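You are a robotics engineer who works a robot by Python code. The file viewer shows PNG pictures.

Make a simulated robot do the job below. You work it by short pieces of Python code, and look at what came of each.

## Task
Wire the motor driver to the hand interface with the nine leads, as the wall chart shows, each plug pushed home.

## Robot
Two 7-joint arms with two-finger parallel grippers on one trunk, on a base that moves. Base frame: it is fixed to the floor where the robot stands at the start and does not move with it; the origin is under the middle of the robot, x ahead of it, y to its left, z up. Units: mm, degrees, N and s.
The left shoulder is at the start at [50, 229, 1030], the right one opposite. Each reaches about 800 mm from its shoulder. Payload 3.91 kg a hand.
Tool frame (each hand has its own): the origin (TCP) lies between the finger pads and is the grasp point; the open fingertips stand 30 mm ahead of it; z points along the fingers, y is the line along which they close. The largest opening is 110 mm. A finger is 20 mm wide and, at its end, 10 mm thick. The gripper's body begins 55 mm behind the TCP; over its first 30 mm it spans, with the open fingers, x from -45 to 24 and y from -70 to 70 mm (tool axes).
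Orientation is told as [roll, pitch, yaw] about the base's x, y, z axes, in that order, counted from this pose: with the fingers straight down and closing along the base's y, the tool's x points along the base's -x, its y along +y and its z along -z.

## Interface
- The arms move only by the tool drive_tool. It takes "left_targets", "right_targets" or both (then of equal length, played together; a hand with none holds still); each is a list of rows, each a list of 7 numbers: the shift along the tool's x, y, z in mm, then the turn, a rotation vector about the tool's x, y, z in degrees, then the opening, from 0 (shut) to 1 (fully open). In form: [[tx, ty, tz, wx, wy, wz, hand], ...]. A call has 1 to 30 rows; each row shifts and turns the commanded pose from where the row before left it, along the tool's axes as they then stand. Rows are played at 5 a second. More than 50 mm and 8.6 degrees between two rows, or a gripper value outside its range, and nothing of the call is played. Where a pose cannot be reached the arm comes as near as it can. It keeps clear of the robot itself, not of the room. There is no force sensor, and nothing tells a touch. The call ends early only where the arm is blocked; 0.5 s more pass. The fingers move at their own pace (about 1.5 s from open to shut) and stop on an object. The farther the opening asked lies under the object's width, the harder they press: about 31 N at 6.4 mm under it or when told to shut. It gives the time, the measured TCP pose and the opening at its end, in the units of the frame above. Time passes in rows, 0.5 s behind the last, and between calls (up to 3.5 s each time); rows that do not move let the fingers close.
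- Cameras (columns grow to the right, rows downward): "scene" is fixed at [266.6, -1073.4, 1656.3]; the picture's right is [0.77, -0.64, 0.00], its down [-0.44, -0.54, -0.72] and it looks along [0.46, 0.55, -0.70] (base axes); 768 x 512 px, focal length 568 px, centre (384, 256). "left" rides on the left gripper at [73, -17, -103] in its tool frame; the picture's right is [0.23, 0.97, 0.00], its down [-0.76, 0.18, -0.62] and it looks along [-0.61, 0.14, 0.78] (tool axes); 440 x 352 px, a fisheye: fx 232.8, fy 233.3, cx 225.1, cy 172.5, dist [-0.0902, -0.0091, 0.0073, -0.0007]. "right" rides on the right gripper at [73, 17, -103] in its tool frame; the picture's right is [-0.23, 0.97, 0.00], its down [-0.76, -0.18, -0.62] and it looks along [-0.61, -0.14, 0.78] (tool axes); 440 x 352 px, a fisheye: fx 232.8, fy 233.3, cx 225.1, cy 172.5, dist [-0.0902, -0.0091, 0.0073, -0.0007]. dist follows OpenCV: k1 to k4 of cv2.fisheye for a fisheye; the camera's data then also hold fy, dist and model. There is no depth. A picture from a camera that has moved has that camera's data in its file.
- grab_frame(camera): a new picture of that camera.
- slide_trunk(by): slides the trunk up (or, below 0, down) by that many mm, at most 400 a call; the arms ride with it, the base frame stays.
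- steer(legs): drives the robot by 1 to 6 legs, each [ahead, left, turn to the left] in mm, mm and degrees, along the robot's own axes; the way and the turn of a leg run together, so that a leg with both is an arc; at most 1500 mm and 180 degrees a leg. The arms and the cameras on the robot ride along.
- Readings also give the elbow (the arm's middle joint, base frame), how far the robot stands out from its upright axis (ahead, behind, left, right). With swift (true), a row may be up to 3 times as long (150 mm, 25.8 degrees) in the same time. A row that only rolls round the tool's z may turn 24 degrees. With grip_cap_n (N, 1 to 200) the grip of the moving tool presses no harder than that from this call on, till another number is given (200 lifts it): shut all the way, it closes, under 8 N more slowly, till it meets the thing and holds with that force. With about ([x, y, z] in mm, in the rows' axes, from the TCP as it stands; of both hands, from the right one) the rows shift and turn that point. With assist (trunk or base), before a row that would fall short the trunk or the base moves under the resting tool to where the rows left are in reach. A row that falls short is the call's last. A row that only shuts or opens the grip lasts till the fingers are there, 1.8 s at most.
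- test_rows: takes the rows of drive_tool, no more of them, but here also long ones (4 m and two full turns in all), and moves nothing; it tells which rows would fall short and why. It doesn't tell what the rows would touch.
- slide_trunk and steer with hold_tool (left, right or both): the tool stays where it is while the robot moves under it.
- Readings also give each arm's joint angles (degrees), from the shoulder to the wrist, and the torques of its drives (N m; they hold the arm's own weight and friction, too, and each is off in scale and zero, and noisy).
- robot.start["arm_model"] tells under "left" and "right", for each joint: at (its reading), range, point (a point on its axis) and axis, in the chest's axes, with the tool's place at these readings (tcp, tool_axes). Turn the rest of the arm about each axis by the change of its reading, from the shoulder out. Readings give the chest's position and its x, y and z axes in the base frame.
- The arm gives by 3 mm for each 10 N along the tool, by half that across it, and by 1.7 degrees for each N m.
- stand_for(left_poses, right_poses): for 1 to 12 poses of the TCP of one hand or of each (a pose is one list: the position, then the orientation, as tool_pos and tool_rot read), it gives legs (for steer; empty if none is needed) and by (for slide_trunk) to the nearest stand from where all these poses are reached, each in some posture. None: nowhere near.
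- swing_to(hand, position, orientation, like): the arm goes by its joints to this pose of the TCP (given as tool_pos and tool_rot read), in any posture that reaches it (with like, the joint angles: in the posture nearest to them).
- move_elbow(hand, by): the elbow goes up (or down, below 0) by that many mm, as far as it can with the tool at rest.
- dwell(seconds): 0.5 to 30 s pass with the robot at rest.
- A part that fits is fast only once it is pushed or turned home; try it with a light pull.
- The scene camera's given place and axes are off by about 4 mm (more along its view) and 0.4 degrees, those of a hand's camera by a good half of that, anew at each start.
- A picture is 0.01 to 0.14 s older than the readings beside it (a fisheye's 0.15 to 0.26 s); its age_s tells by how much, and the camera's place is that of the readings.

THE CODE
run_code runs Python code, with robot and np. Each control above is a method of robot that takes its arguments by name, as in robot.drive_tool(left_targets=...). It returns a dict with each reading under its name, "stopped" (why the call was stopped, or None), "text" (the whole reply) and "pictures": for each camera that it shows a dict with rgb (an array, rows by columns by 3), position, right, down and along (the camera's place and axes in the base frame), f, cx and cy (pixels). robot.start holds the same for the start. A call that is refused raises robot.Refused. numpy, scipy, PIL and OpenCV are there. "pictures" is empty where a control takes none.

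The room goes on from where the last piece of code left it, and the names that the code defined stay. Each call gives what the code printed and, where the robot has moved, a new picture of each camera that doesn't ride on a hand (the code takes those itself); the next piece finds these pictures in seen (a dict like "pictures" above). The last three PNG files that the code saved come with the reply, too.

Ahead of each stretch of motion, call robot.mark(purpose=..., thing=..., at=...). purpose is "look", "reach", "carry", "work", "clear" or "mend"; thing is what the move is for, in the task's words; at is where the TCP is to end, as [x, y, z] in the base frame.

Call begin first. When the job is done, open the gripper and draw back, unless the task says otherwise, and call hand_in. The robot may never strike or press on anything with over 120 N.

Request:
begin()

```text
The code runs in /workdir/runs/start0.
time: 0.0
left_tool_pos: [408.8, -82.2, 1058.0]
left_tool_rot: [0.0, 0.0, 0.1]
left_finger_gap: 110.4
left_joint angles: [116.2, -2.3, -82.9, 70.3, -66.7, 103.7, -102.8]
left_joint torques: [12.71, 2.81, 5.71, -0.77, 0.19, 0.08, -0.1]
left_elbow: [324.1, 197.2, 1166.8]
right_tool_pos: [278.8, -389.8, 1138.4]
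right_tool_rot: [-0.1, 0.1, 0.0]
right_finger_gap: 110.2
right_joint angles: [12.1, 119.3, 25.2, 103.6, -48.9, 115.2, -153.3]
right_joint torques: [3.16, 9.8, 2.89, -2.08, 0.0, 0.0, 0.0]
right_elbow: [34.4, -493.1, 1188.4]
trunk travel left (down, up): [-250.0, 253.0]
robot x, y, heading: [1.5, -2.5, 0.1]
stands out: [454.0, 295.0, 295.0, 567.0]
chest position: [-0.2, -0.5, 1030.7]
chest axes: [[1.0, 0.0, 0.0], [0.0, 1.0, 0.0], [0.0, 0.0, 1.0]]
at 0 s; pictures: scene
```

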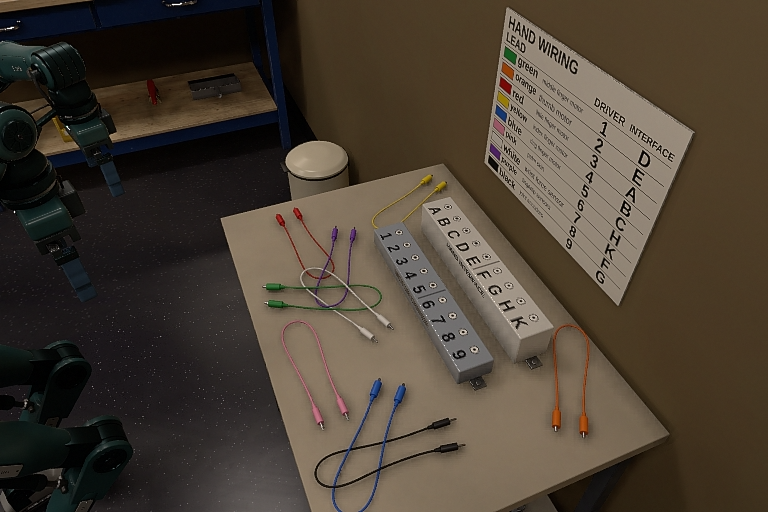

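```python
import json, numpy as np, cv2
from PIL import Image
s=robot.start
for k,v in s.items():
    if k not in('pictures','text'): print(k, v)
print(s['pictures'].keys())
for c in ['scene','left','right']:
    r=robot.grab_frame(camera=c)
    p=r['pictures'][c]
    print(c,{k:v for k,v in p.items() if k!='rgb'})
    im=Image.fromarray(p['rgb']); im=im.resize((im.width*2,im.height*2),Image.LANCZOS); im.save(f'{c}0.png')
print(r['text'])
```

```text
stopped None
time 0.0
left_tool_pos [408.8, -82.2, 1058.0]
left_tool_rot [0.0, 0.0, 0.1]
left_finger_gap 110.4
left_joint angles [116.2, -2.3, -82.9, 70.3, -66.7, 103.7, -102.8]
left_joint torques [12.71, 2.81, 5.71, -0.77, 0.19, 0.08, -0.1]
left_elbow [324.1, 197.2, 1166.8]
right_tool_pos [278.8, -389.8, 1138.4]
right_tool_rot [-0.1, 0.1, 0.0]
right_finger_gap 110.2
right_joint angles [12.1, 119.3, 25.2, 103.6, -48.9, 115.2, -153.3]
right_joint torques [3.16, 9.8, 2.89, -2.08, 0.0, 0.0, 0.0]
right_elbow [34.4, -493.1, 1188.4]
trunk travel left (down, up) [-250.0, 253.0]
robot x, y, heading [1.5, -2.5, 0.1]
stands out [454.0, 295.0, 295.0, 567.0]
chest position [-0.2, -0.5, 1030.7]
chest axes [[1.0, 0.0, 0.0], [0.0, 1.0, 0.0], [0.0, 0.0, 1.0]]
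arm_model {'left': {'at': [116.24, -2.29, -82.87, 70.3, -66.72, 103.69, -102.85], 'range': [[-66.0, 170.0], [-23.0, 147.0], [-147.0, 147.0], [2.0, 144.0], [-164.0, 164.0], [-115.0, 115.0], [-172.0, 172.0]], 'point': [[50.0, 164.6, 0.0], [50.0, 229.0, 0.0], [133.4, 225.3, 41.1], [326.0, 196.8, 138.8], [364.4, 111.8, 169.3], [408.6, -81.4, 217.6], [408.7, -81.4, 162.6]], 'axis': [[0.0, -1.0, 0.0], [-0.4421, 0.0, 0.897], [-0.8963, 0.04, -0.4417], [0.4342, -0.1239, -0.8922], [-0.217, 0.9469, -0.2371], [0.9747, 0.2235, 0.0004], [-0.0005, 0.0003, 1.0]], 'slides': [False, False, False, False, False, False, False], 'tcp': [408.7, -81.4, 27.6], 'tool_axes': [[-1.0, -0.0012, -0.0005], [-0.0012, 1.0, -0.0003], [0.0005, -0.0003, -1.0]]}, 'right': {'at': [12.1, 119.29, 25.17, 103.55, -48.93, 115.16, -153.3], 'range': [[-66.0, 170.0], [-23.0, 147.0], [-147.0, 147.0], [2.0, 144.0], [-164.0, 164.0], [-115.0, 115.0], [-172.0, 172.0]], 'point': [[50.0, -164.6, 0.0], [50.0, -229.0, 0.0], [40.5, -310.1, 44.5], [34.4, -495.2, 159.3], [113.8, -472.2, 212.0], [278.7, -389.2, 298.7], [278.7, -389.2, 243.7]], 'axis': [[0.0, -1.0, 0.0], [-0.9778, 0.0, -0.2096], [-0.1025, -0.8722, 0.4783], [-0.5814, 0.4427, 0.6826], [0.8087, 0.4067, 0.425], [-0.4494, 0.8933, 0.0002], [-0.0003, 0.0001, -1.0]], 'slides': [False, False, False, False, False, False, False], 'tcp': [278.7, -389.2, 108.7], 'tool_axes': [[-1.0, -0.0001, 0.0003], [-0.0001, 1.0, 0.0001], [-0.0003, 0.0001, -1.0]]}}
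dict_keys(['scene', 'right', 'left'])
scene {'position': array([  266.6, -1073.4,  1656.3]), 'right': array([ 0.7718, -0.6358,  0.    ]), 'down': array([-0.4423, -0.537 , -0.7183]), 'along': array([ 0.4567,  0.5544, -0.6957]), 'f': 567.5, 'cx': 384.0, 'cy': 256.0, 'age_s': 0.043}
left {'position': array([ 335.3,  -99. , 1160.8]), 'right': array([-2.298e-01,  9.733e-01, -4.000e-04]), 'down': array([0.7608, 0.1799, 0.6235]), 'along': array([ 0.6069,  0.143 , -0.7818]), 'f': 232.8, 'cx': 225.1, 'cy': 172.5, 'fy': 233.3, 'dist': array([-0.0902, -0.0091,  0.0073, -0.0007]), 'model': 'fisheye', 'age_s': 0.228}
right {'position': array([ 204.9, -371.7, 1241.5]), 'right': array([ 2.272e-01,  9.739e-01, -3.000e-04]), 'down': array([ 0.7628, -0.1778,  0.6217]), 'along': array([ 0.6055, -0.1414, -0.7833]), 'f': 232.8, 'cx': 225.1, 'cy': 172.5, 'fy': 233.3, 'dist': array([-0.0902, -0.0091,  0.0073, -0.0007]), 'model': 'fisheye', 'age_s': 0.241}
taken
at 0 s; pictures: scene0.png, left0.png, right0.png
```

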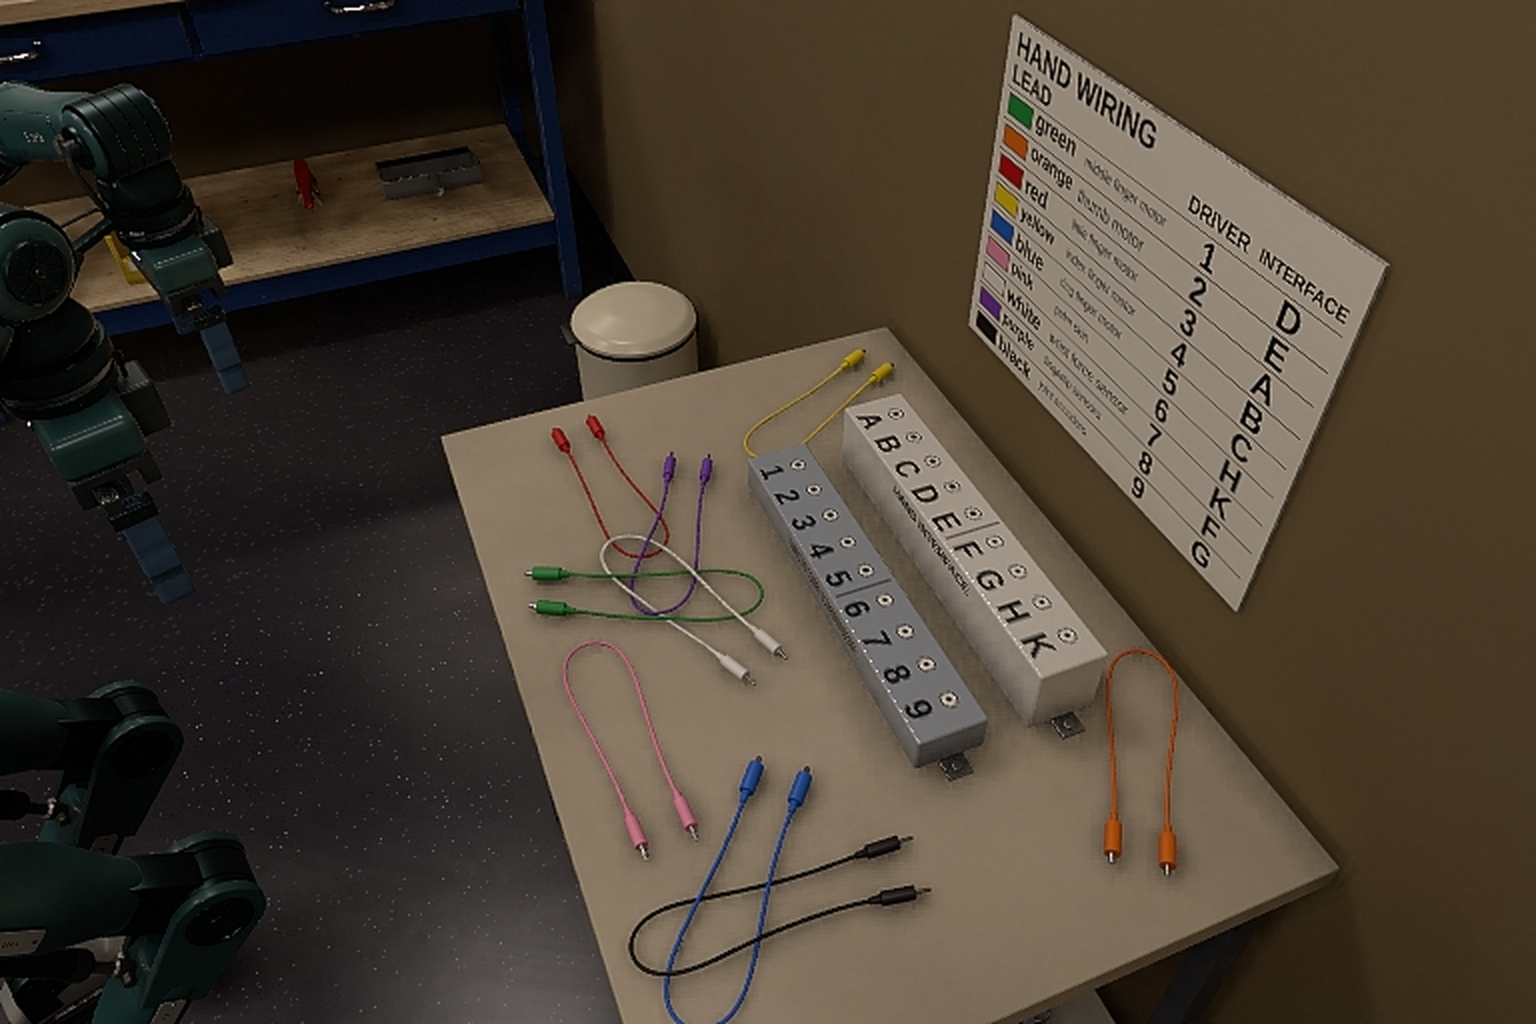

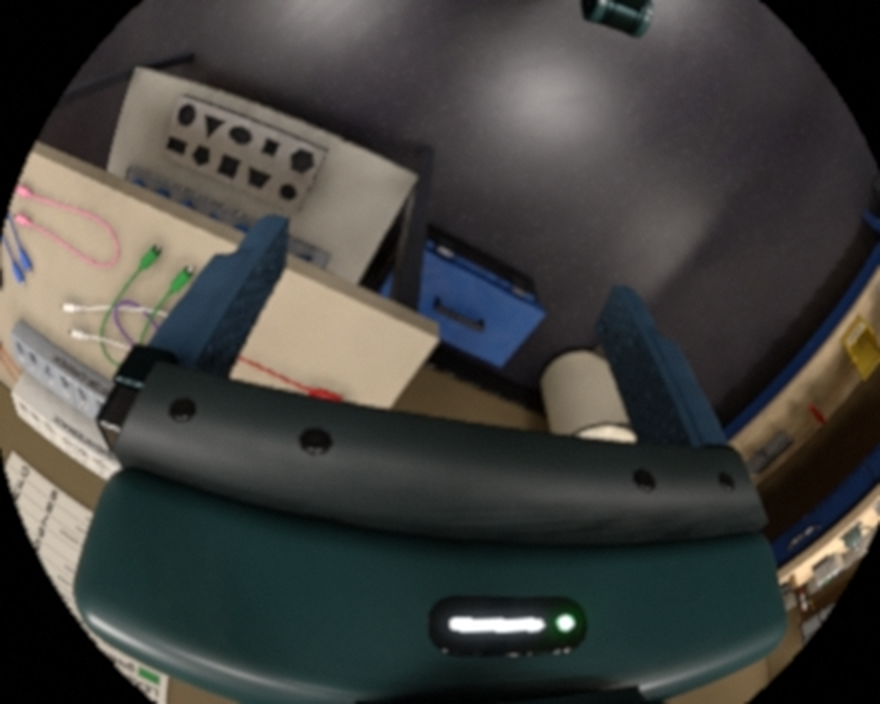

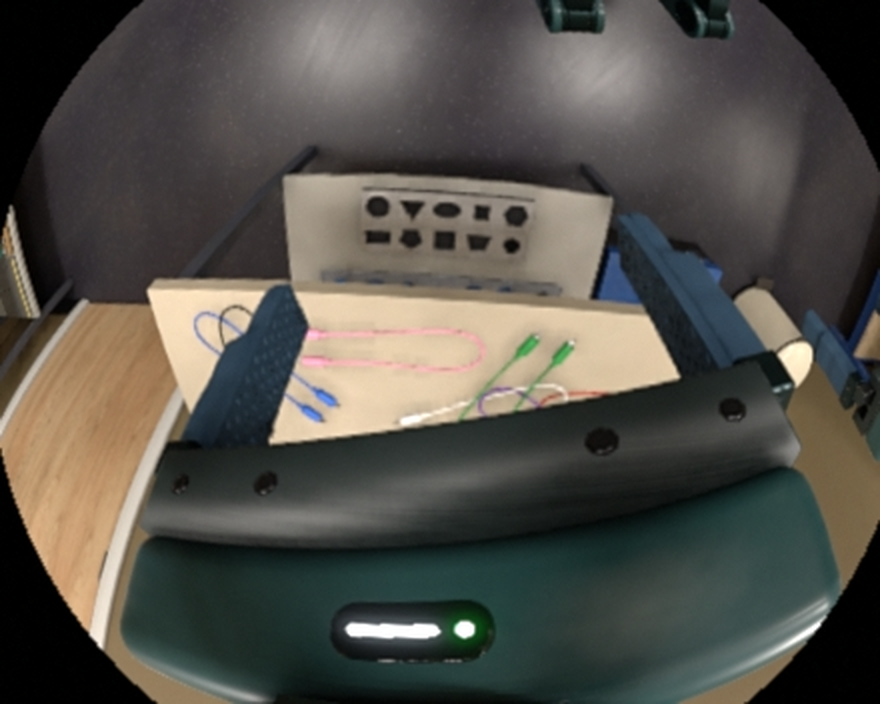

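```python
S0=robot.grab_frame(camera='scene')['pictures']['scene']
L0=robot.grab_frame(camera='left')['pictures']['left']
R0=robot.grab_frame(camera='right')['pictures']['right']
acc=[robot.grab_frame(camera='scene')['pictures']['scene']['rgb'].astype(float) for i in range(6)]
print([np.abs(a-acc[0]).mean() for a in acc])
S0['rgb']=np.mean(acc,0).astype(np.uint8)
def crop(p,x0,y0,x1,y1,s,name,grid=None):
    im=p['rgb'] if isinstance(p,dict) else p
    c=cv2.resize(im[y0:y1,x0:x1],None,fx=s,fy=s,interpolation=cv2.INTER_CUBIC)
    if grid:
        c=c.copy()
        for x in range((x0//grid+1)*grid,x1,grid):
            X=int((x-x0+.5)*s); cv2.line(c,(X,0),(X,8),(255,255,0),1); cv2.putText(c,str(x),(X-10,20),0,0.35,(255,255,0),1)
        for y in range((y0//grid+1)*grid,y1,grid):
            Y=int((y-y0+.5)*s); cv2.line(c,(0,Y),(8,Y),(255,255,0),1); cv2.putText(c,str(y),(10,Y+4),0,0.35,(255,255,0),1)
    Image.fromarray(c).save(name)
src=np.float32([[508,7],[695,132],[619,305],[484,162]]); dst=np.float32([[0,0],[1000,0],[1000,700],[0,700]])
H=cv2.getPerspectiveTransform(src,dst)
Image.fromarray(cv2.warpPerspective(S0['rgb'],H,(1000,700),flags=cv2.INTER_CUBIC)).save('chart.png')
crop(S0,240,160,460,360,6,'a.png',20)
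crop(S0,270,300,620,512,4,'b.png',20)
```

```text
[np.float64(0.0), np.float64(0.7951092190212674), np.float64(0.7943598429361979), np.float64(0.7949600219726562), np.float64(0.7953304714626737), np.float64(0.7958170572916666)]
at 0 s; pictures: chart.png, a.png, b.png
```

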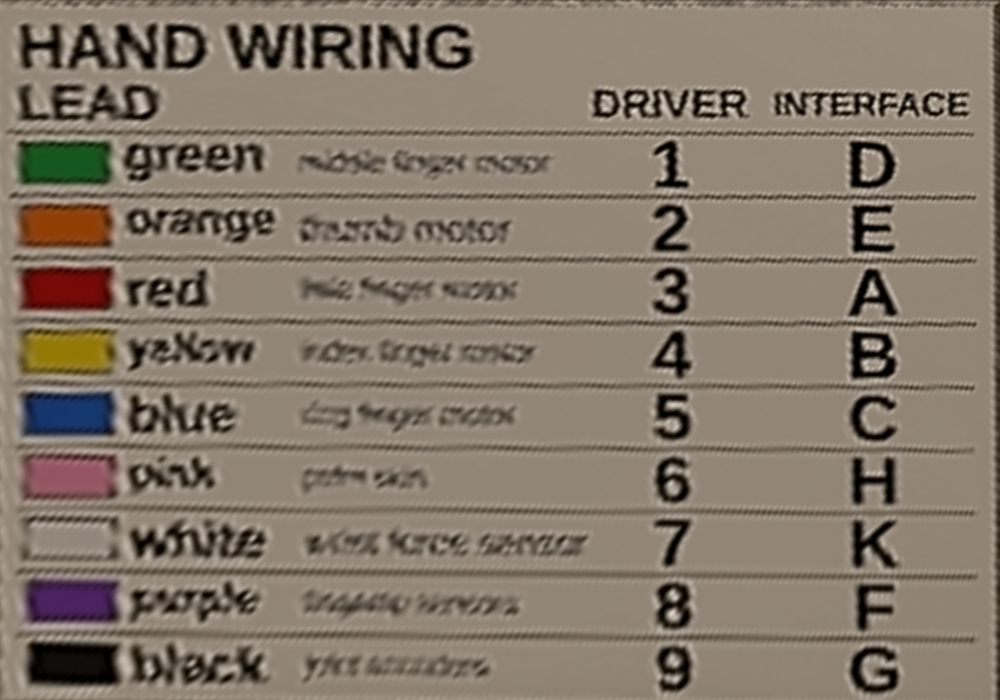

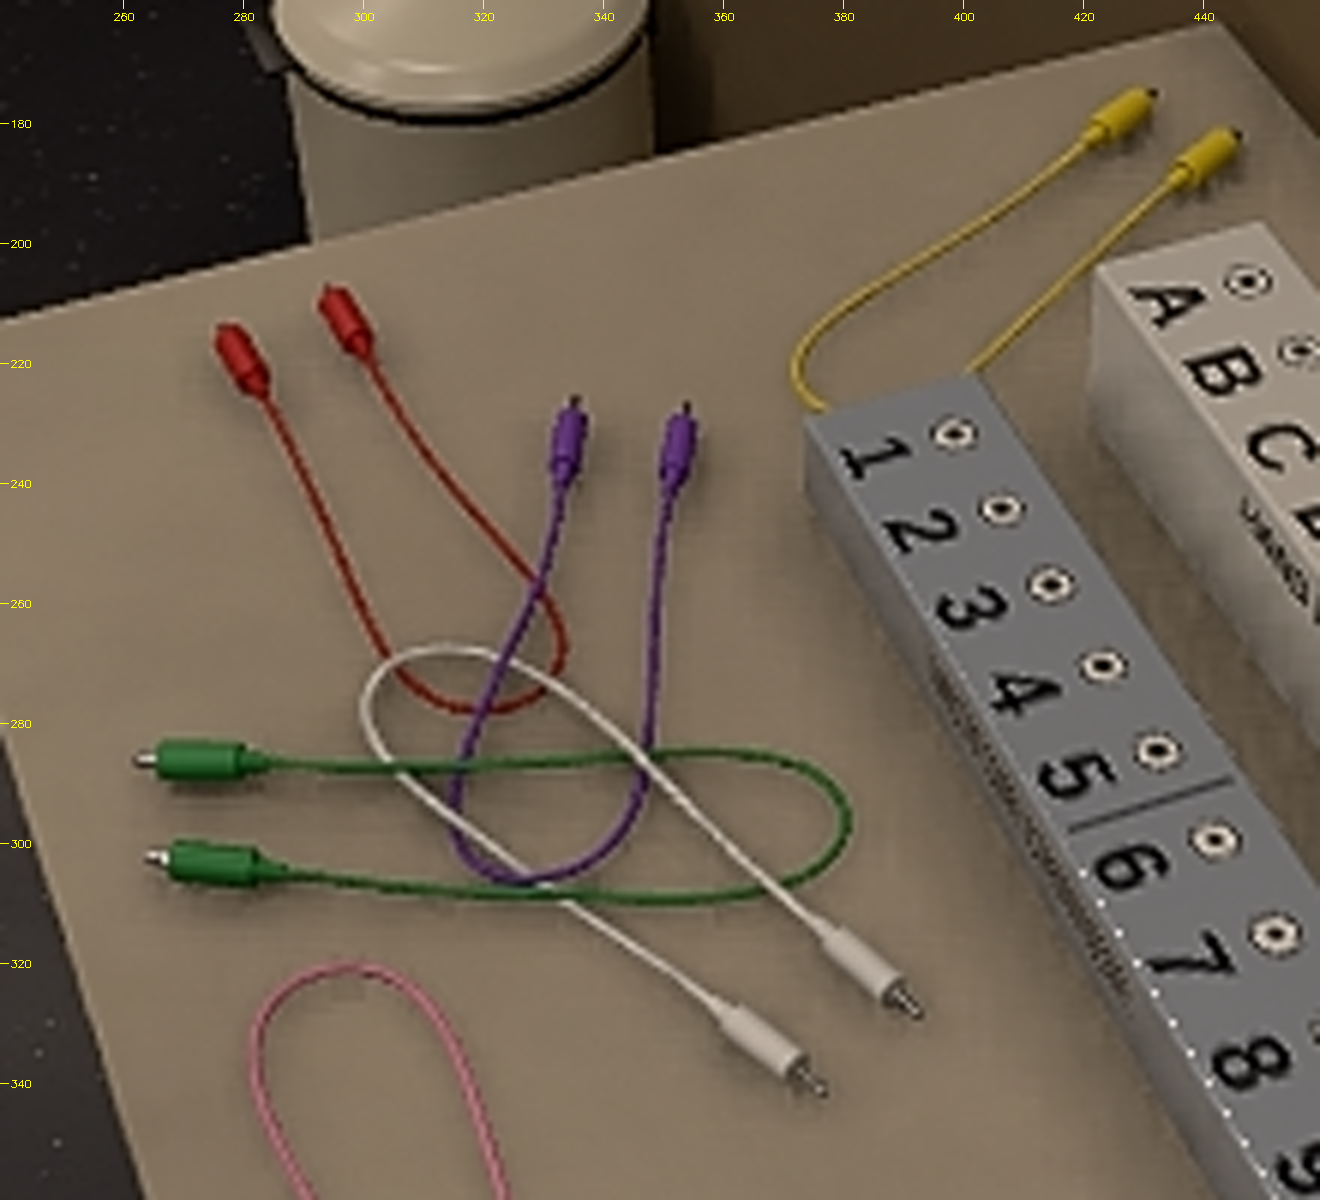

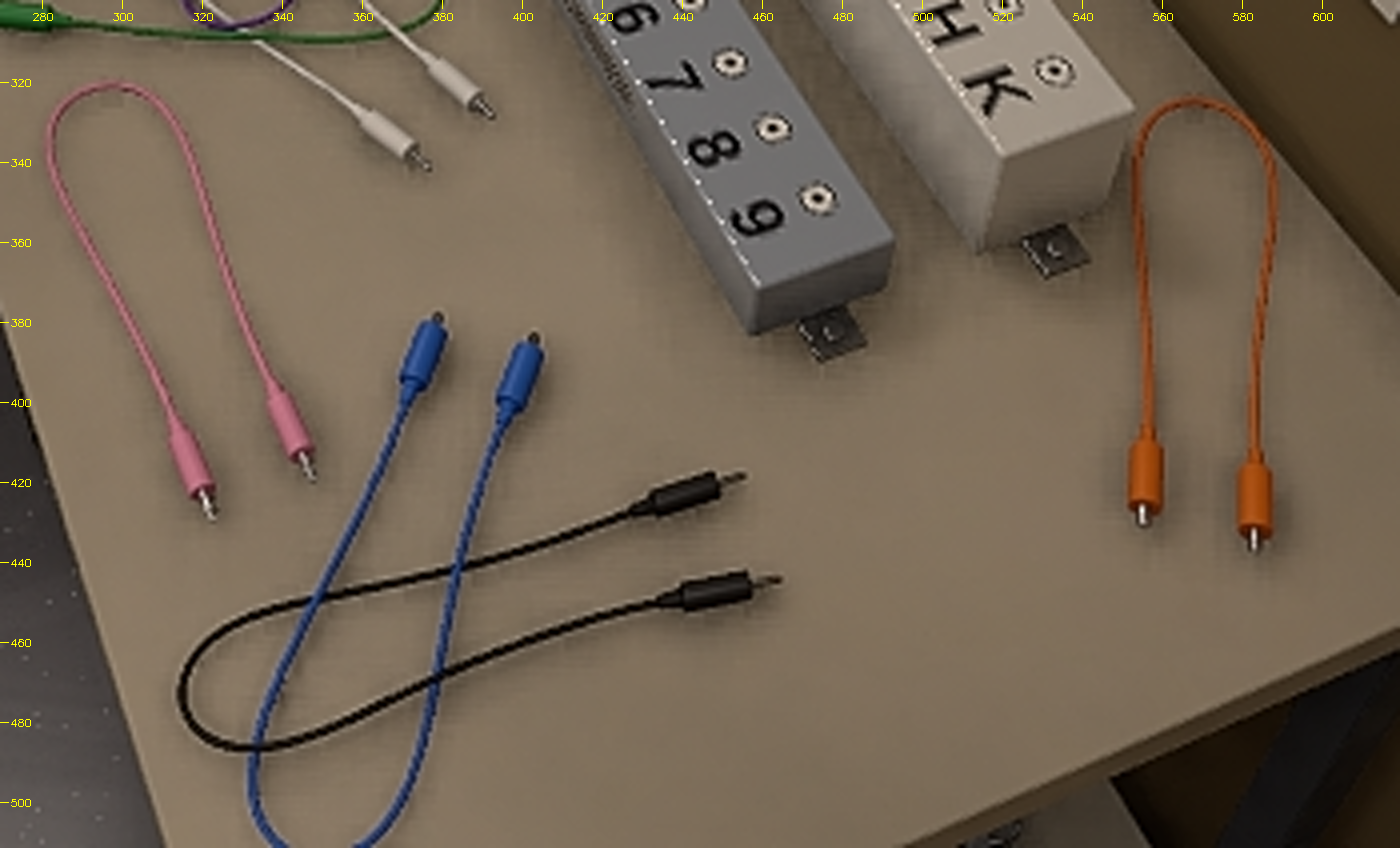

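```python
from scipy.spatial.transform import Rotation as Rot
from scipy.optimize import least_squares
np.set_printoptions(precision=2,suppress=True,linewidth=160)
def camR(p): 
    M=np.array([p['right'],p['down'],p['along']],float).T
    u,_,vt=np.linalg.svd(M); return u@vt
def ray(p,u,v):
    x=(u-p['cx'])/p['f']; y=(v-p['cy'])/p.get('fy',p['f'])
    if p.get('model')=='fisheye':
        td=np.hypot(x,y); k=p['dist']; t=td
        for i in range(20):
            t2=t*t; t-=(t*(1+k[0]*t2+k[1]*t2**2+k[2]*t2**3+k[3]*t2**4)-td)/(1+3*k[0]*t2+5*k[1]*t2**2+7*k[2]*t2**3+9*k[3]*t2**4)
        d=np.array([x/td*np.sin(t),y/td*np.sin(t),np.cos(t)]) if td>1e-9 else np.array([0,0,1.])
    else: d=np.array([x,y,1.])
    d=camR(p)@d; return np.array(p['position'],float),d/np.linalg.norm(d)
def proj(p,X):
    X=np.asarray(X,float); c=(X-p['position'])@camR(p)
    if p.get('model')=='fisheye':
        r=np.hypot(c[...,0],c[...,1])+1e-12; t=np.arctan2(r,c[...,2]); k=p['dist']; t2=t*t
        td=t*(1+k[0]*t2+k[1]*t2**2+k[2]*t2**3+k[3]*t2**4)
        return np.stack([p['cx']+p['f']*td*c[...,0]/r,p['cy']+p['fy']*td*c[...,1]/r],-1)
    return np.stack([p['cx']+p['f']*c[...,0]/c[...,2],p['cy']+p['f']*c[...,1]/c[...,2]],-1)
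def onz(p,u,v,z):
    o,d=ray(p,u,v); return o+d*(z-o[2])/d[2]
def tri(obs):
    A=np.zeros((3,3));b=np.zeros(3)
    for p,u,v in obs:
        o,d=ray(p,u,v); M=np.eye(3)-np.outer(d,d); A+=M;b+=M@o
    X=np.linalg.solve(A,b); return X,[np.round(proj(p,X)-[u,v],1) for p,u,v in obs]
crop(R0,60,130,340,230,5,'a.png',20)
crop(L0,0,60,230,250,6,'b.png',20)
```

```text
at 0 s; pictures: a.png, b.png
```

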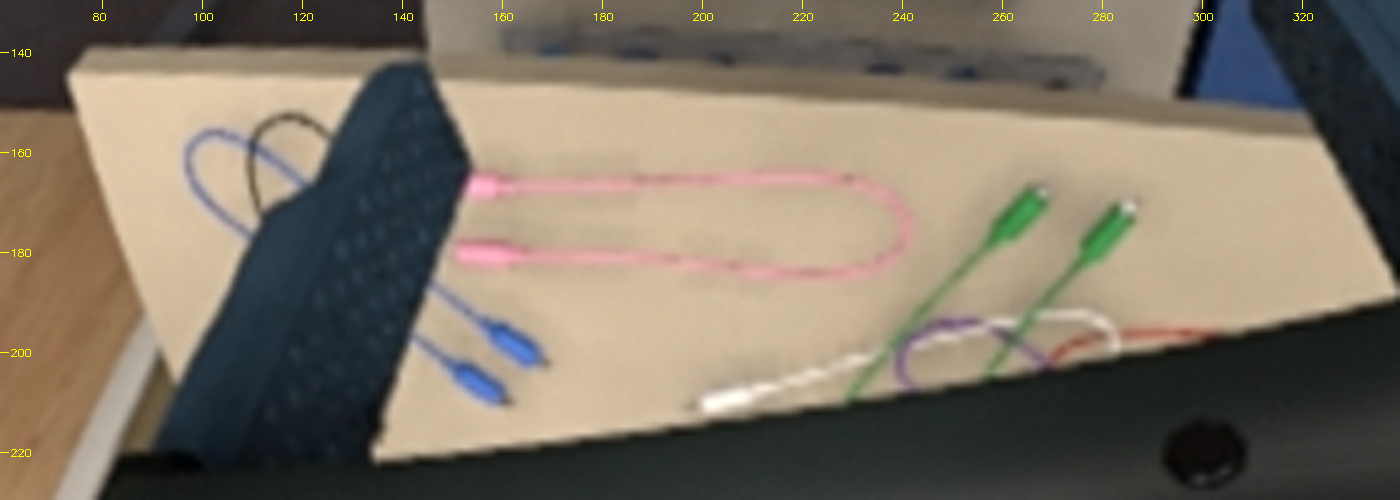

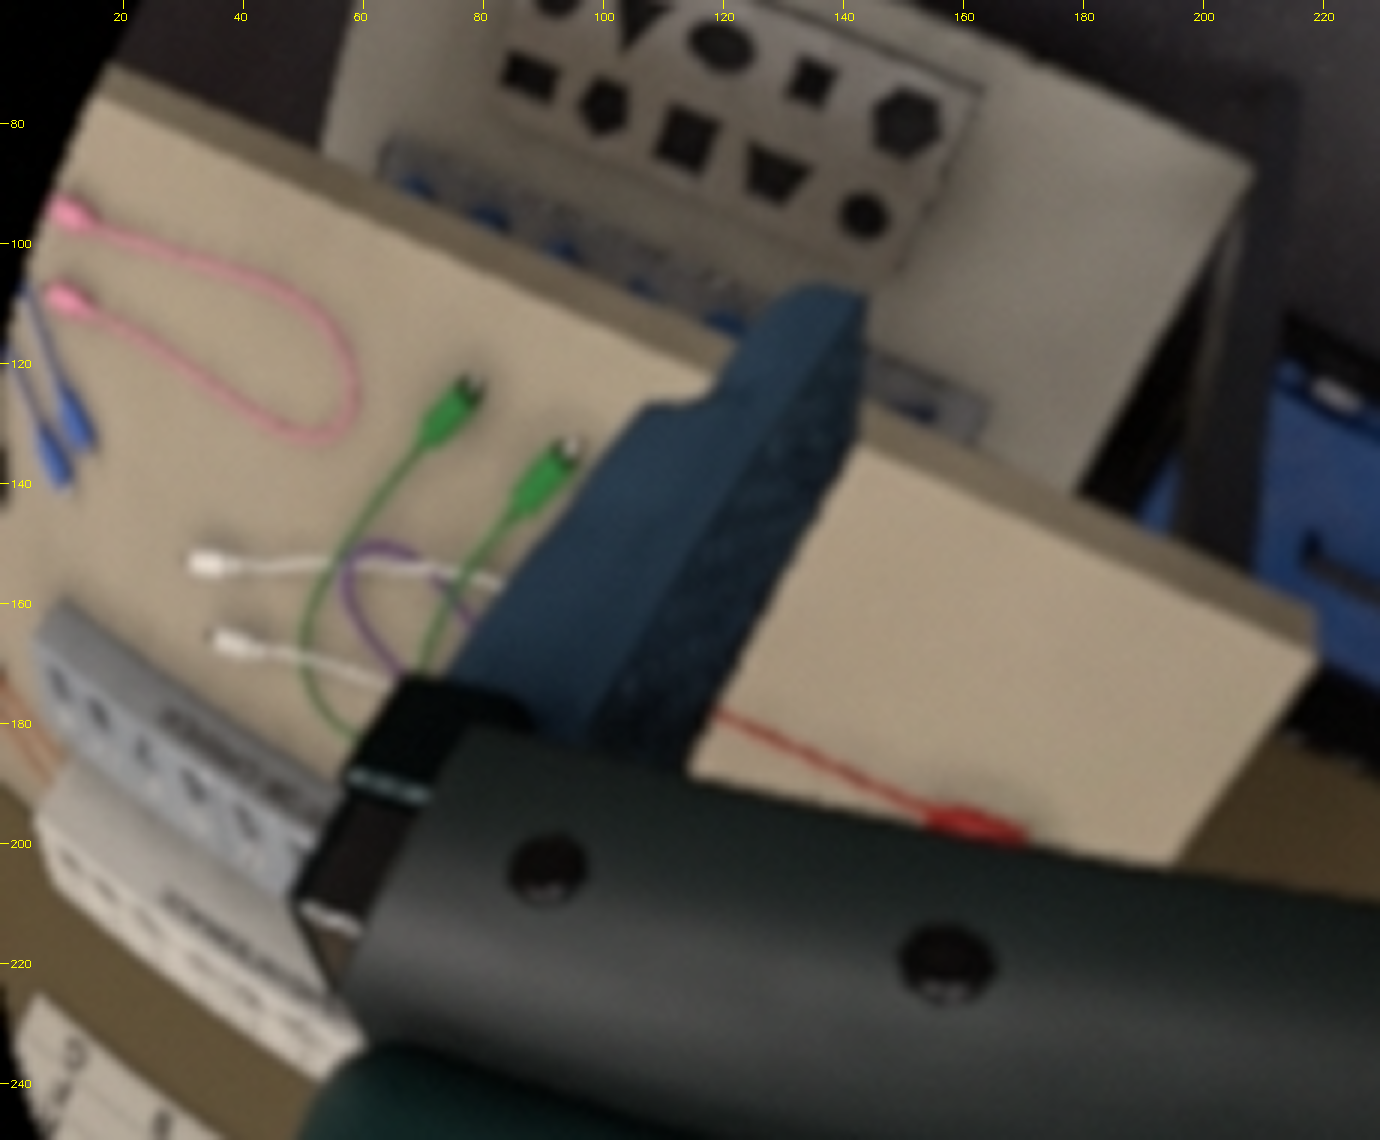

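```python
def c2(x0,y0,s): return lambda X,Y:(x0+X/s-.5,y0+Y/s-.5)
sa=c2(240,160,6); sb=c2(270,300,4); rr=c2(60,130,5); ll=c2(0,60,6)
print('green1',tri([(S0,*sa(202,759)),(R0,*rr(1107,234)),(L0,*ll(542,481))]))
print('green2',tri([(S0,*sa(214,864)),(R0,*rr(1016,216)),(L0,*ll(448,414))]))
print('blue1',tri([(S0,*sb(423,356)),(R0,*rr(517,344)),(L0,*ll(76,420))]))
print('blue2',tri([(S0,*sb(519,377)),(R0,*rr(479,383)),(L0,*ll(54,457))]))
print('corner',tri([(S0,220.5,218),(L0,*ll(1320,658))]))
print('white',tri([(S0,*sa(765,1043)),(R0,*rr(722,402)),(L0,*ll(207,563))]))
```

```text
green1 (array([ 590.08, -320.68,  806.1 ]), [array([-1.5,  1.1]), array([-0.8,  1.8]), array([ 1.2, -0.1])])
green2 (array([ 568.79, -363.65,  805.31]), [array([-1.3,  1.2]), array([-0.4,  1.8]), array([ 0.9, -0.3])])
blue1 (array([ 598.2 , -641.49,  805.14]), [array([-2. ,  1.9]), array([-0.6,  2.1]), array([ 0.9, -0.1])])
blue2 (array([ 622.47, -676.87,  806.08]), [array([-2.1,  2.3]), array([-0.5,  1.9]), array([0.8, 0.1])])
corner (array([616.8 , -44.08, 793.27]), [array([-0.3,  0.6]), array([0.1, 0.8])])
white (array([ 662.26, -539.62,  807.09]), [array([-1.1,  1.5]), array([-0.1,  1.5]), array([ 0.6, -0.2])])
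at 0 s; pictures: none, as the robot has not moved
```

```python
def topview(p,z,x0,x1,y0,y1,s,name,grid=50,marks=None):
    # up = +x, right = -y
    ys=np.arange(y1,y0,-1/s); xs=np.arange(x1,x0,-1/s)
    Y,X=np.meshgrid(ys,xs); P=np.stack([X,Y,np.full_like(X,z)],-1)
    uv=proj(p,P).astype(np.float32)
    im=cv2.remap(p['rgb'],uv[...,0],uv[...,1],cv2.INTER_CUBIC)
    if grid:
        ov=im.copy()
        for x in np.arange(np.ceil(x0/grid)*grid,x1,grid):
            r=int((x1-x)*s); cv2.line(ov,(0,r),(im.shape[1],r),(0,255,255),1)
        for y in np.arange(np.ceil(y0/grid)*grid,y1,grid):
            c=int((y1-y)*s); cv2.line(ov,(c,0),(c,im.shape[0]),(0,255,255),1)
        im=cv2.addWeighted(im,.82,ov,.18,0)
        for x in np.arange(np.ceil(x0/grid)*grid,x1,grid): cv2.putText(im,str(int(x)),(2,int((x1-x)*s)-2),0,.4,(255,255,0),1)
        for y in np.arange(np.ceil(y0/grid)*grid,y1,grid): cv2.putText(im,str(int(y)),(int((y1-y)*s)+2,12),0,.4,(255,255,0),1)
    if marks is not None:
        for m in marks: cv2.drawMarker(im,(int((y1-m[1])*s),int((x1-m[0])*s)),(255,0,255),cv2.MARKER_CROSS,8,1)
    if name: Image.fromarray(im).save(name)
    return im
topview(S0,803,350,1200,-1150,0,1.3,'a.png')
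for n,uv in dict(c1=(220.5,218),c2=(443,164),c3=(669,435),e1=(310,511),e2=(495,511)).items(): print(n,onz(S0,*uv,797))
```

```text
c1 [616.84 -47.01 797.  ]
c2 [1169.52 -219.88  797.  ]
c3 [  923.29 -1012.15   797.  ]
e1 [ 399.33 -739.27  797.  ]
e2 [ 611.62 -914.14  797.  ]
at 0 s; pictures: a.png
```

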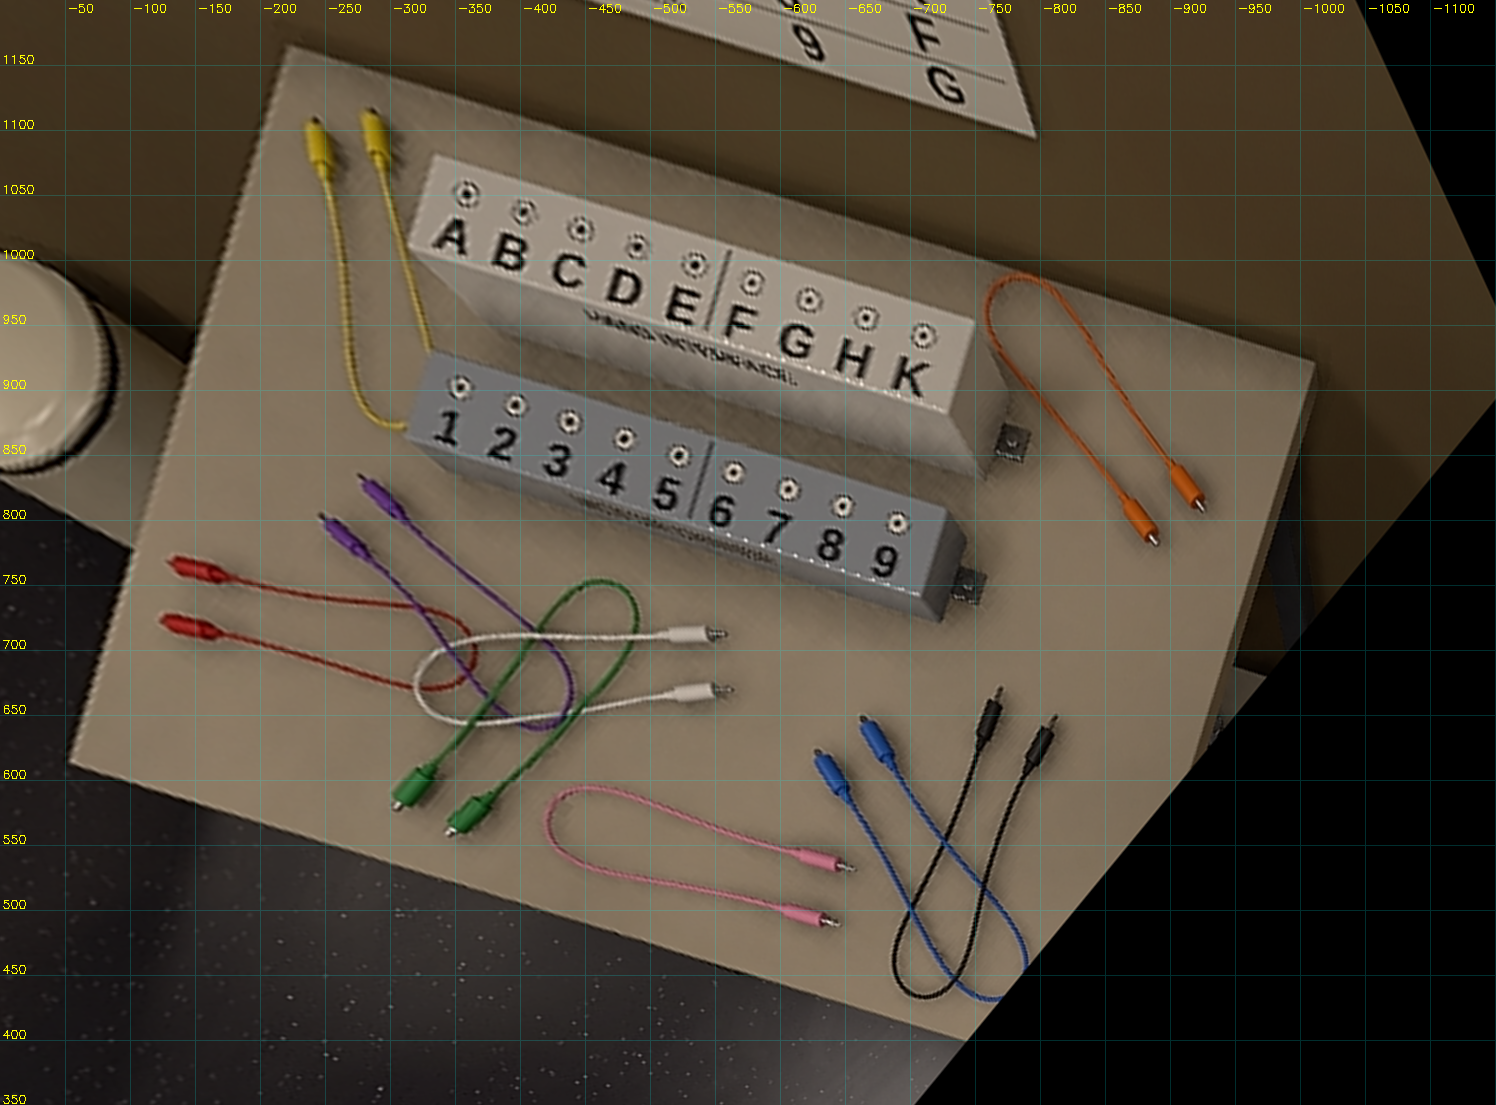

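```python
g=lambda im,gam:(255*(im/255.)**gam).astype(np.uint8)
crop(g(S0['rgb'],0.55),0,30,260,512,3,'a.png',20)
crop(g(R0['rgb'],0.7),0,0,440,200,3,'b.png',20)
crop(S0,360,185,570,400,6,'c.png',20)
```

```text
at 0 s; pictures: a.png, b.png, c.png
```

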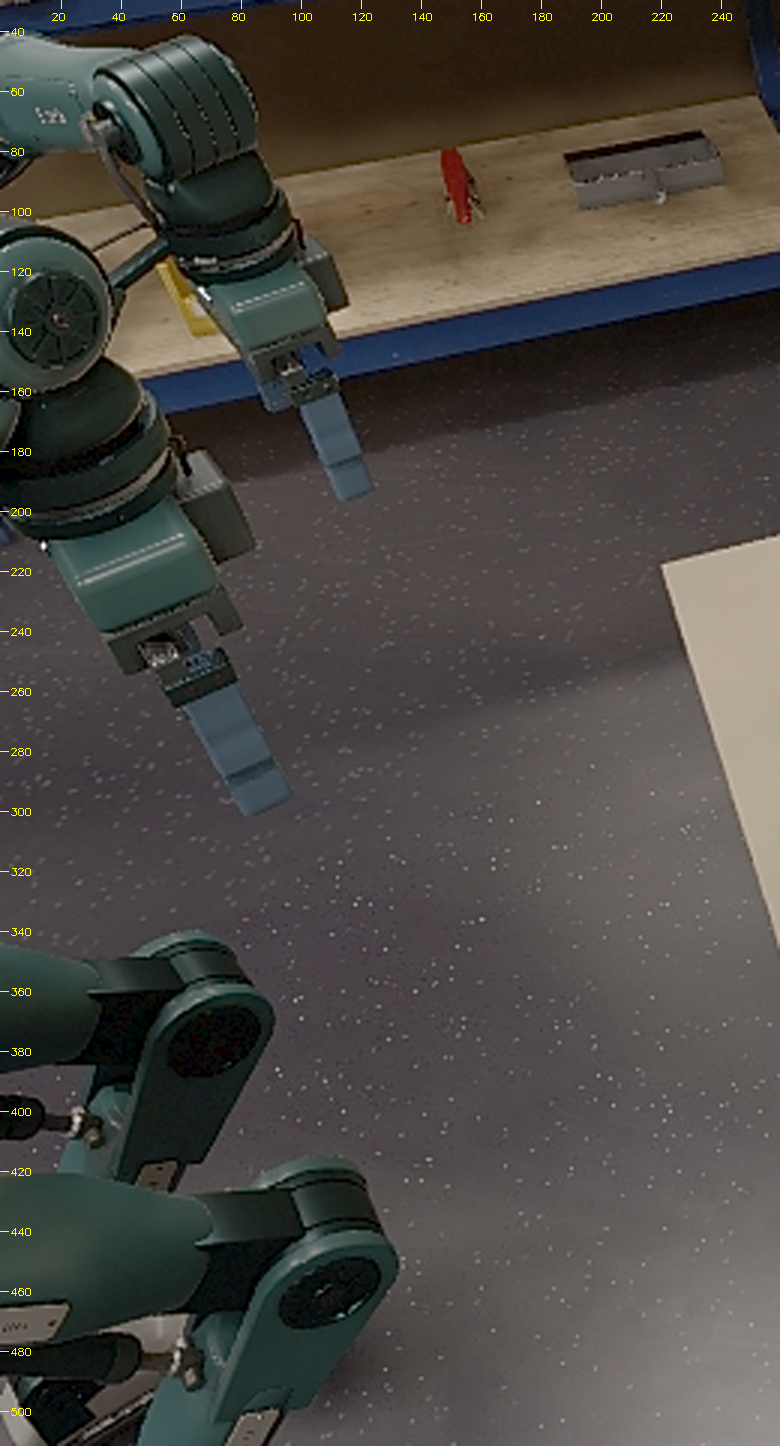

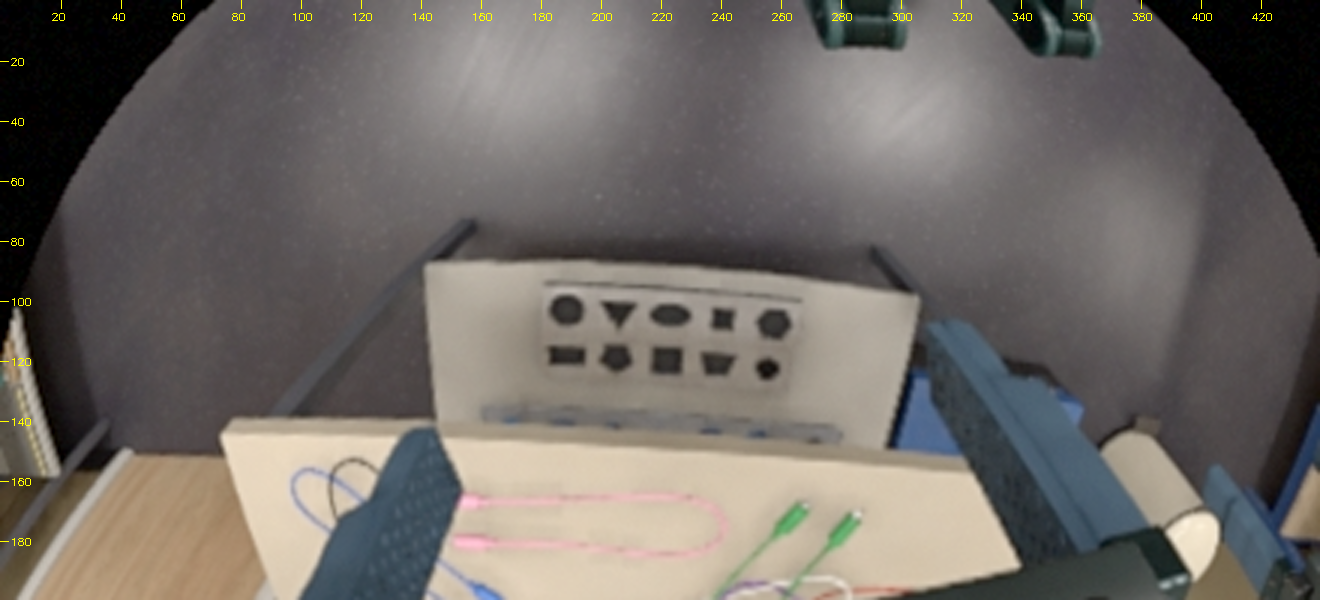

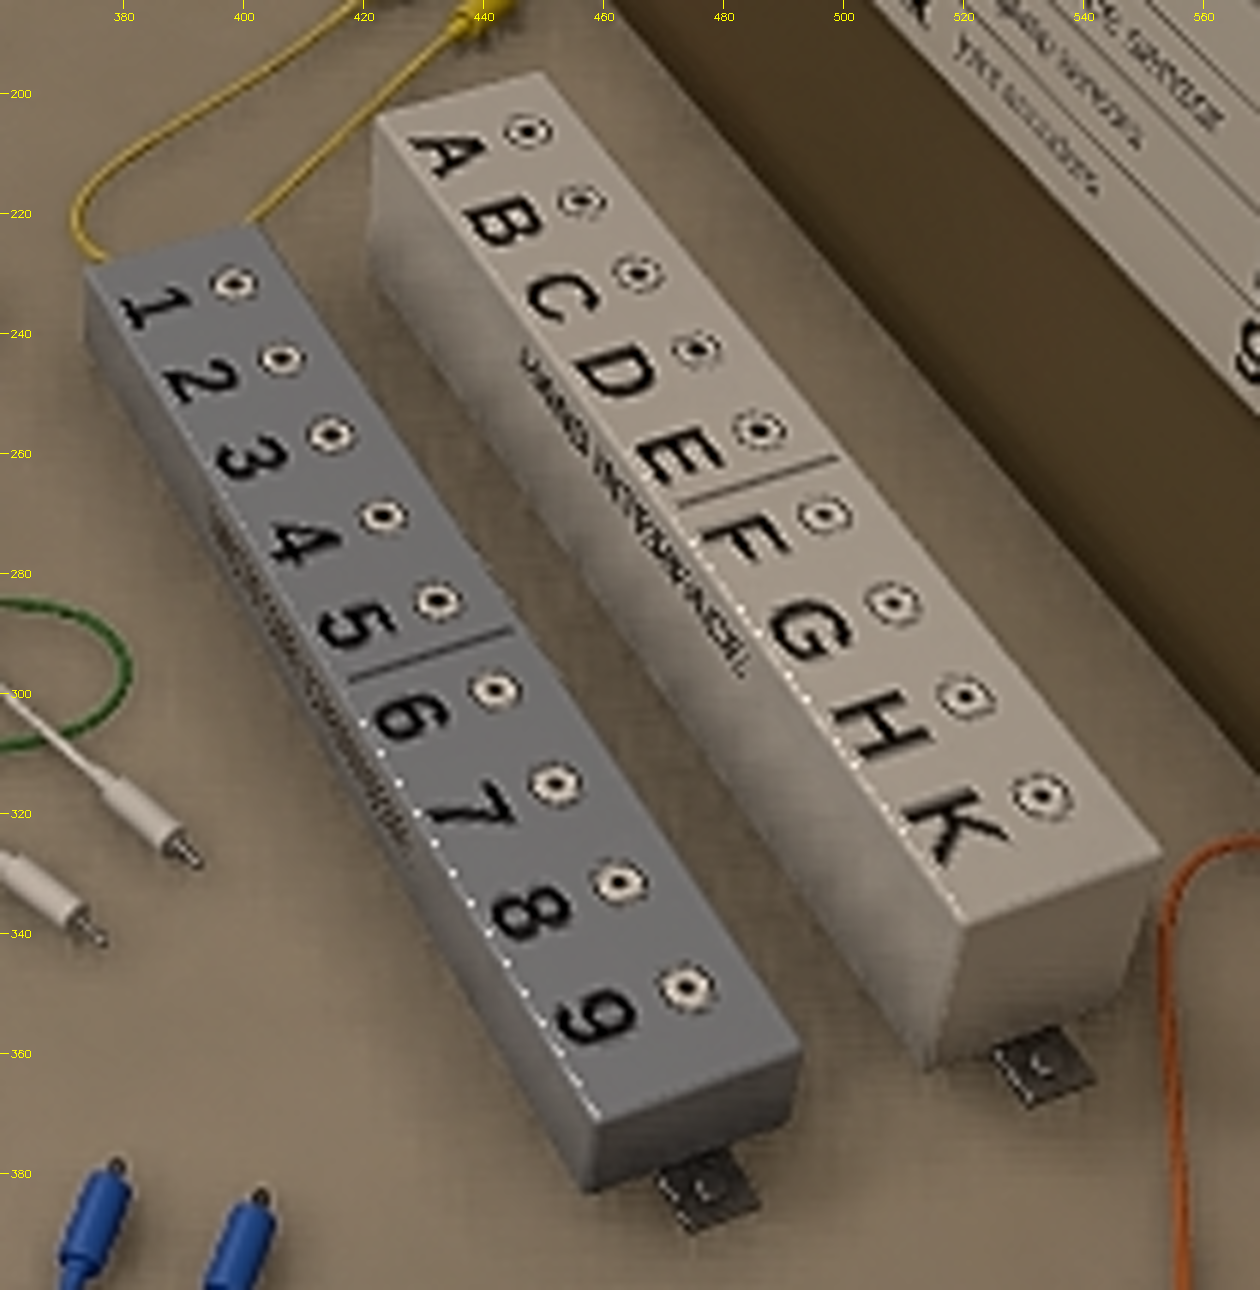

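```python
sc=c2(360,185,6); r3=c2(0,0,3); s3=c2(0,30,3)
print('knee R',tri([(S0,*s3(328,1291)),(R0,*r3(832,25))]))
print('knee L',tri([(S0,*s3(212,1039)),(R0,*r3(1045,38))]))
print('shelf corner',tri([(R0,*r3(920,296)),(L0,*ll(1252,168))]))
print('shelf corner',tri([(R0,*r3(427,262)),(L0,68.5,33.5)]))
print('feet',onz(R0,*r3(470,222),0),onz(R0,*r3(873,248),0))
print('table corner FR',onz(R0,*r3(222,433),797))
print('door', onz(R0,*r3(130,455),0), onz(R0,*r3(105,422),0))
print('cam proj',proj(S0,L0['position']),proj(S0,R0['position']))
ZT=797
def height(top,bot):
    B=onz(S0,*bot,ZT); o,d=ray(S0,*top); t=((B-o)[:2]@d[:2])/(d[:2]@d[:2]); return B,o+t*d
print(height(sc(600,1123),sc(587,1194)),height(sc(802,1047),sc(788,1118)),height(sc(85,268),sc(85,330)))
print(height(sc(966,925),sc(925,1072)),height(sc(1162,853),sc(1118,995)),height(sc(376,118),sc(367,247)))
dpx=[(233,284),(281,358),(331,435),(383,516),(438,601),(495,690),(555,784),(619,882),(687,988)]
ipx=[(527,131),(581,201),(638,273),(697,349),(759,429),(824,514),(893,603),(966,696),(1042,797)]
for px,z in((dpx,833),(ipx,868)):
    P=np.array([onz(S0,*sc(*q),z) for q in px]); print(P, np.linalg.norm(np.diff(P,axis=0),axis=1), np.degrees(np.arctan2(*( (P[0]-P[-1])[:2]))))
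```

```text
knee R (array([ 167.21, -168.86,  368.77]), [array([ 1.5, -1. ]), array([-0.3, -0.8])])
knee L (array([173.3 , 173.23, 324.87]), [array([ 2.3, -1.6]), array([-0.5, -1.3])])
shelf corner (array([601.12, -98.9 , 317.59]), [array([-0.1,  1.3]), array([ 0.8, -1.3])])
shelf corner (array([ 390.  , -792.08,  301.55]), [array([-0.1,  1.8]), array([ 0.9, -1.6])])
feet [ 390.   -811.11    0.  ] [615.67 -88.75   0.  ]
table corner FR [ 357.71 -831.86  797.  ]
door [  566.75 -2105.66     0.  ] [  428.88 -2151.12     0.  ]
cam proj [ 33.15 133.55] [-47.48 210.94]
(array([ 724.85, -720.89,  797.  ]), array([ 725.13, -721.25,  833.41])) (array([ 790.23, -740.27,  797.  ]), array([ 789.91, -739.77,  832.73])) (array([ 846.64, -332.81,  797.  ]), array([ 846.95, -333.05,  827.86]))
(array([ 834.61, -755.32,  797.  ]), array([ 834.77, -755.6 ,  869.48])) (array([ 902.6 , -774.17,  797.  ]), array([ 902.29, -773.51,  866.21])) (array([ 959.76, -364.8 ,  797.  ]), array([ 960.11, -365.15,  860.38]))
[[ 879.38 -378.71  833.  ]
 [ 866.86 -419.59  833.  ]
 [ 854.44 -460.2   833.  ]
 [ 841.83 -500.8   833.  ]
 [ 829.34 -541.46  833.  ]
 [ 816.76 -581.82  833.  ]
 [ 804.09 -622.28  833.  ]
 [ 791.89 -662.58  833.  ]
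 [ 779.12 -703.64  833.  ]] [42.76 42.47 42.51 42.53 42.28 42.4  42.11 43.  ] 17.147407349130788
[[ 991.02 -412.64  868.  ]
 [ 978.34 -453.42  868.  ]
 [ 966.27 -493.79  868.  ]
 [ 953.81 -534.19  868.  ]
 [ 941.29 -574.69  868.  ]
 [ 928.41 -615.43  868.  ]
 [ 915.84 -656.14  868.  ]
 [ 903.58 -696.69  868.  ]
 [ 890.22 -737.77  868.  ]] [42.71 42.14 42.28 42.38 42.73 42.61 42.36 43.2 ] 17.225151725400277
at 0 s; pictures: none, as the robot has not moved
```

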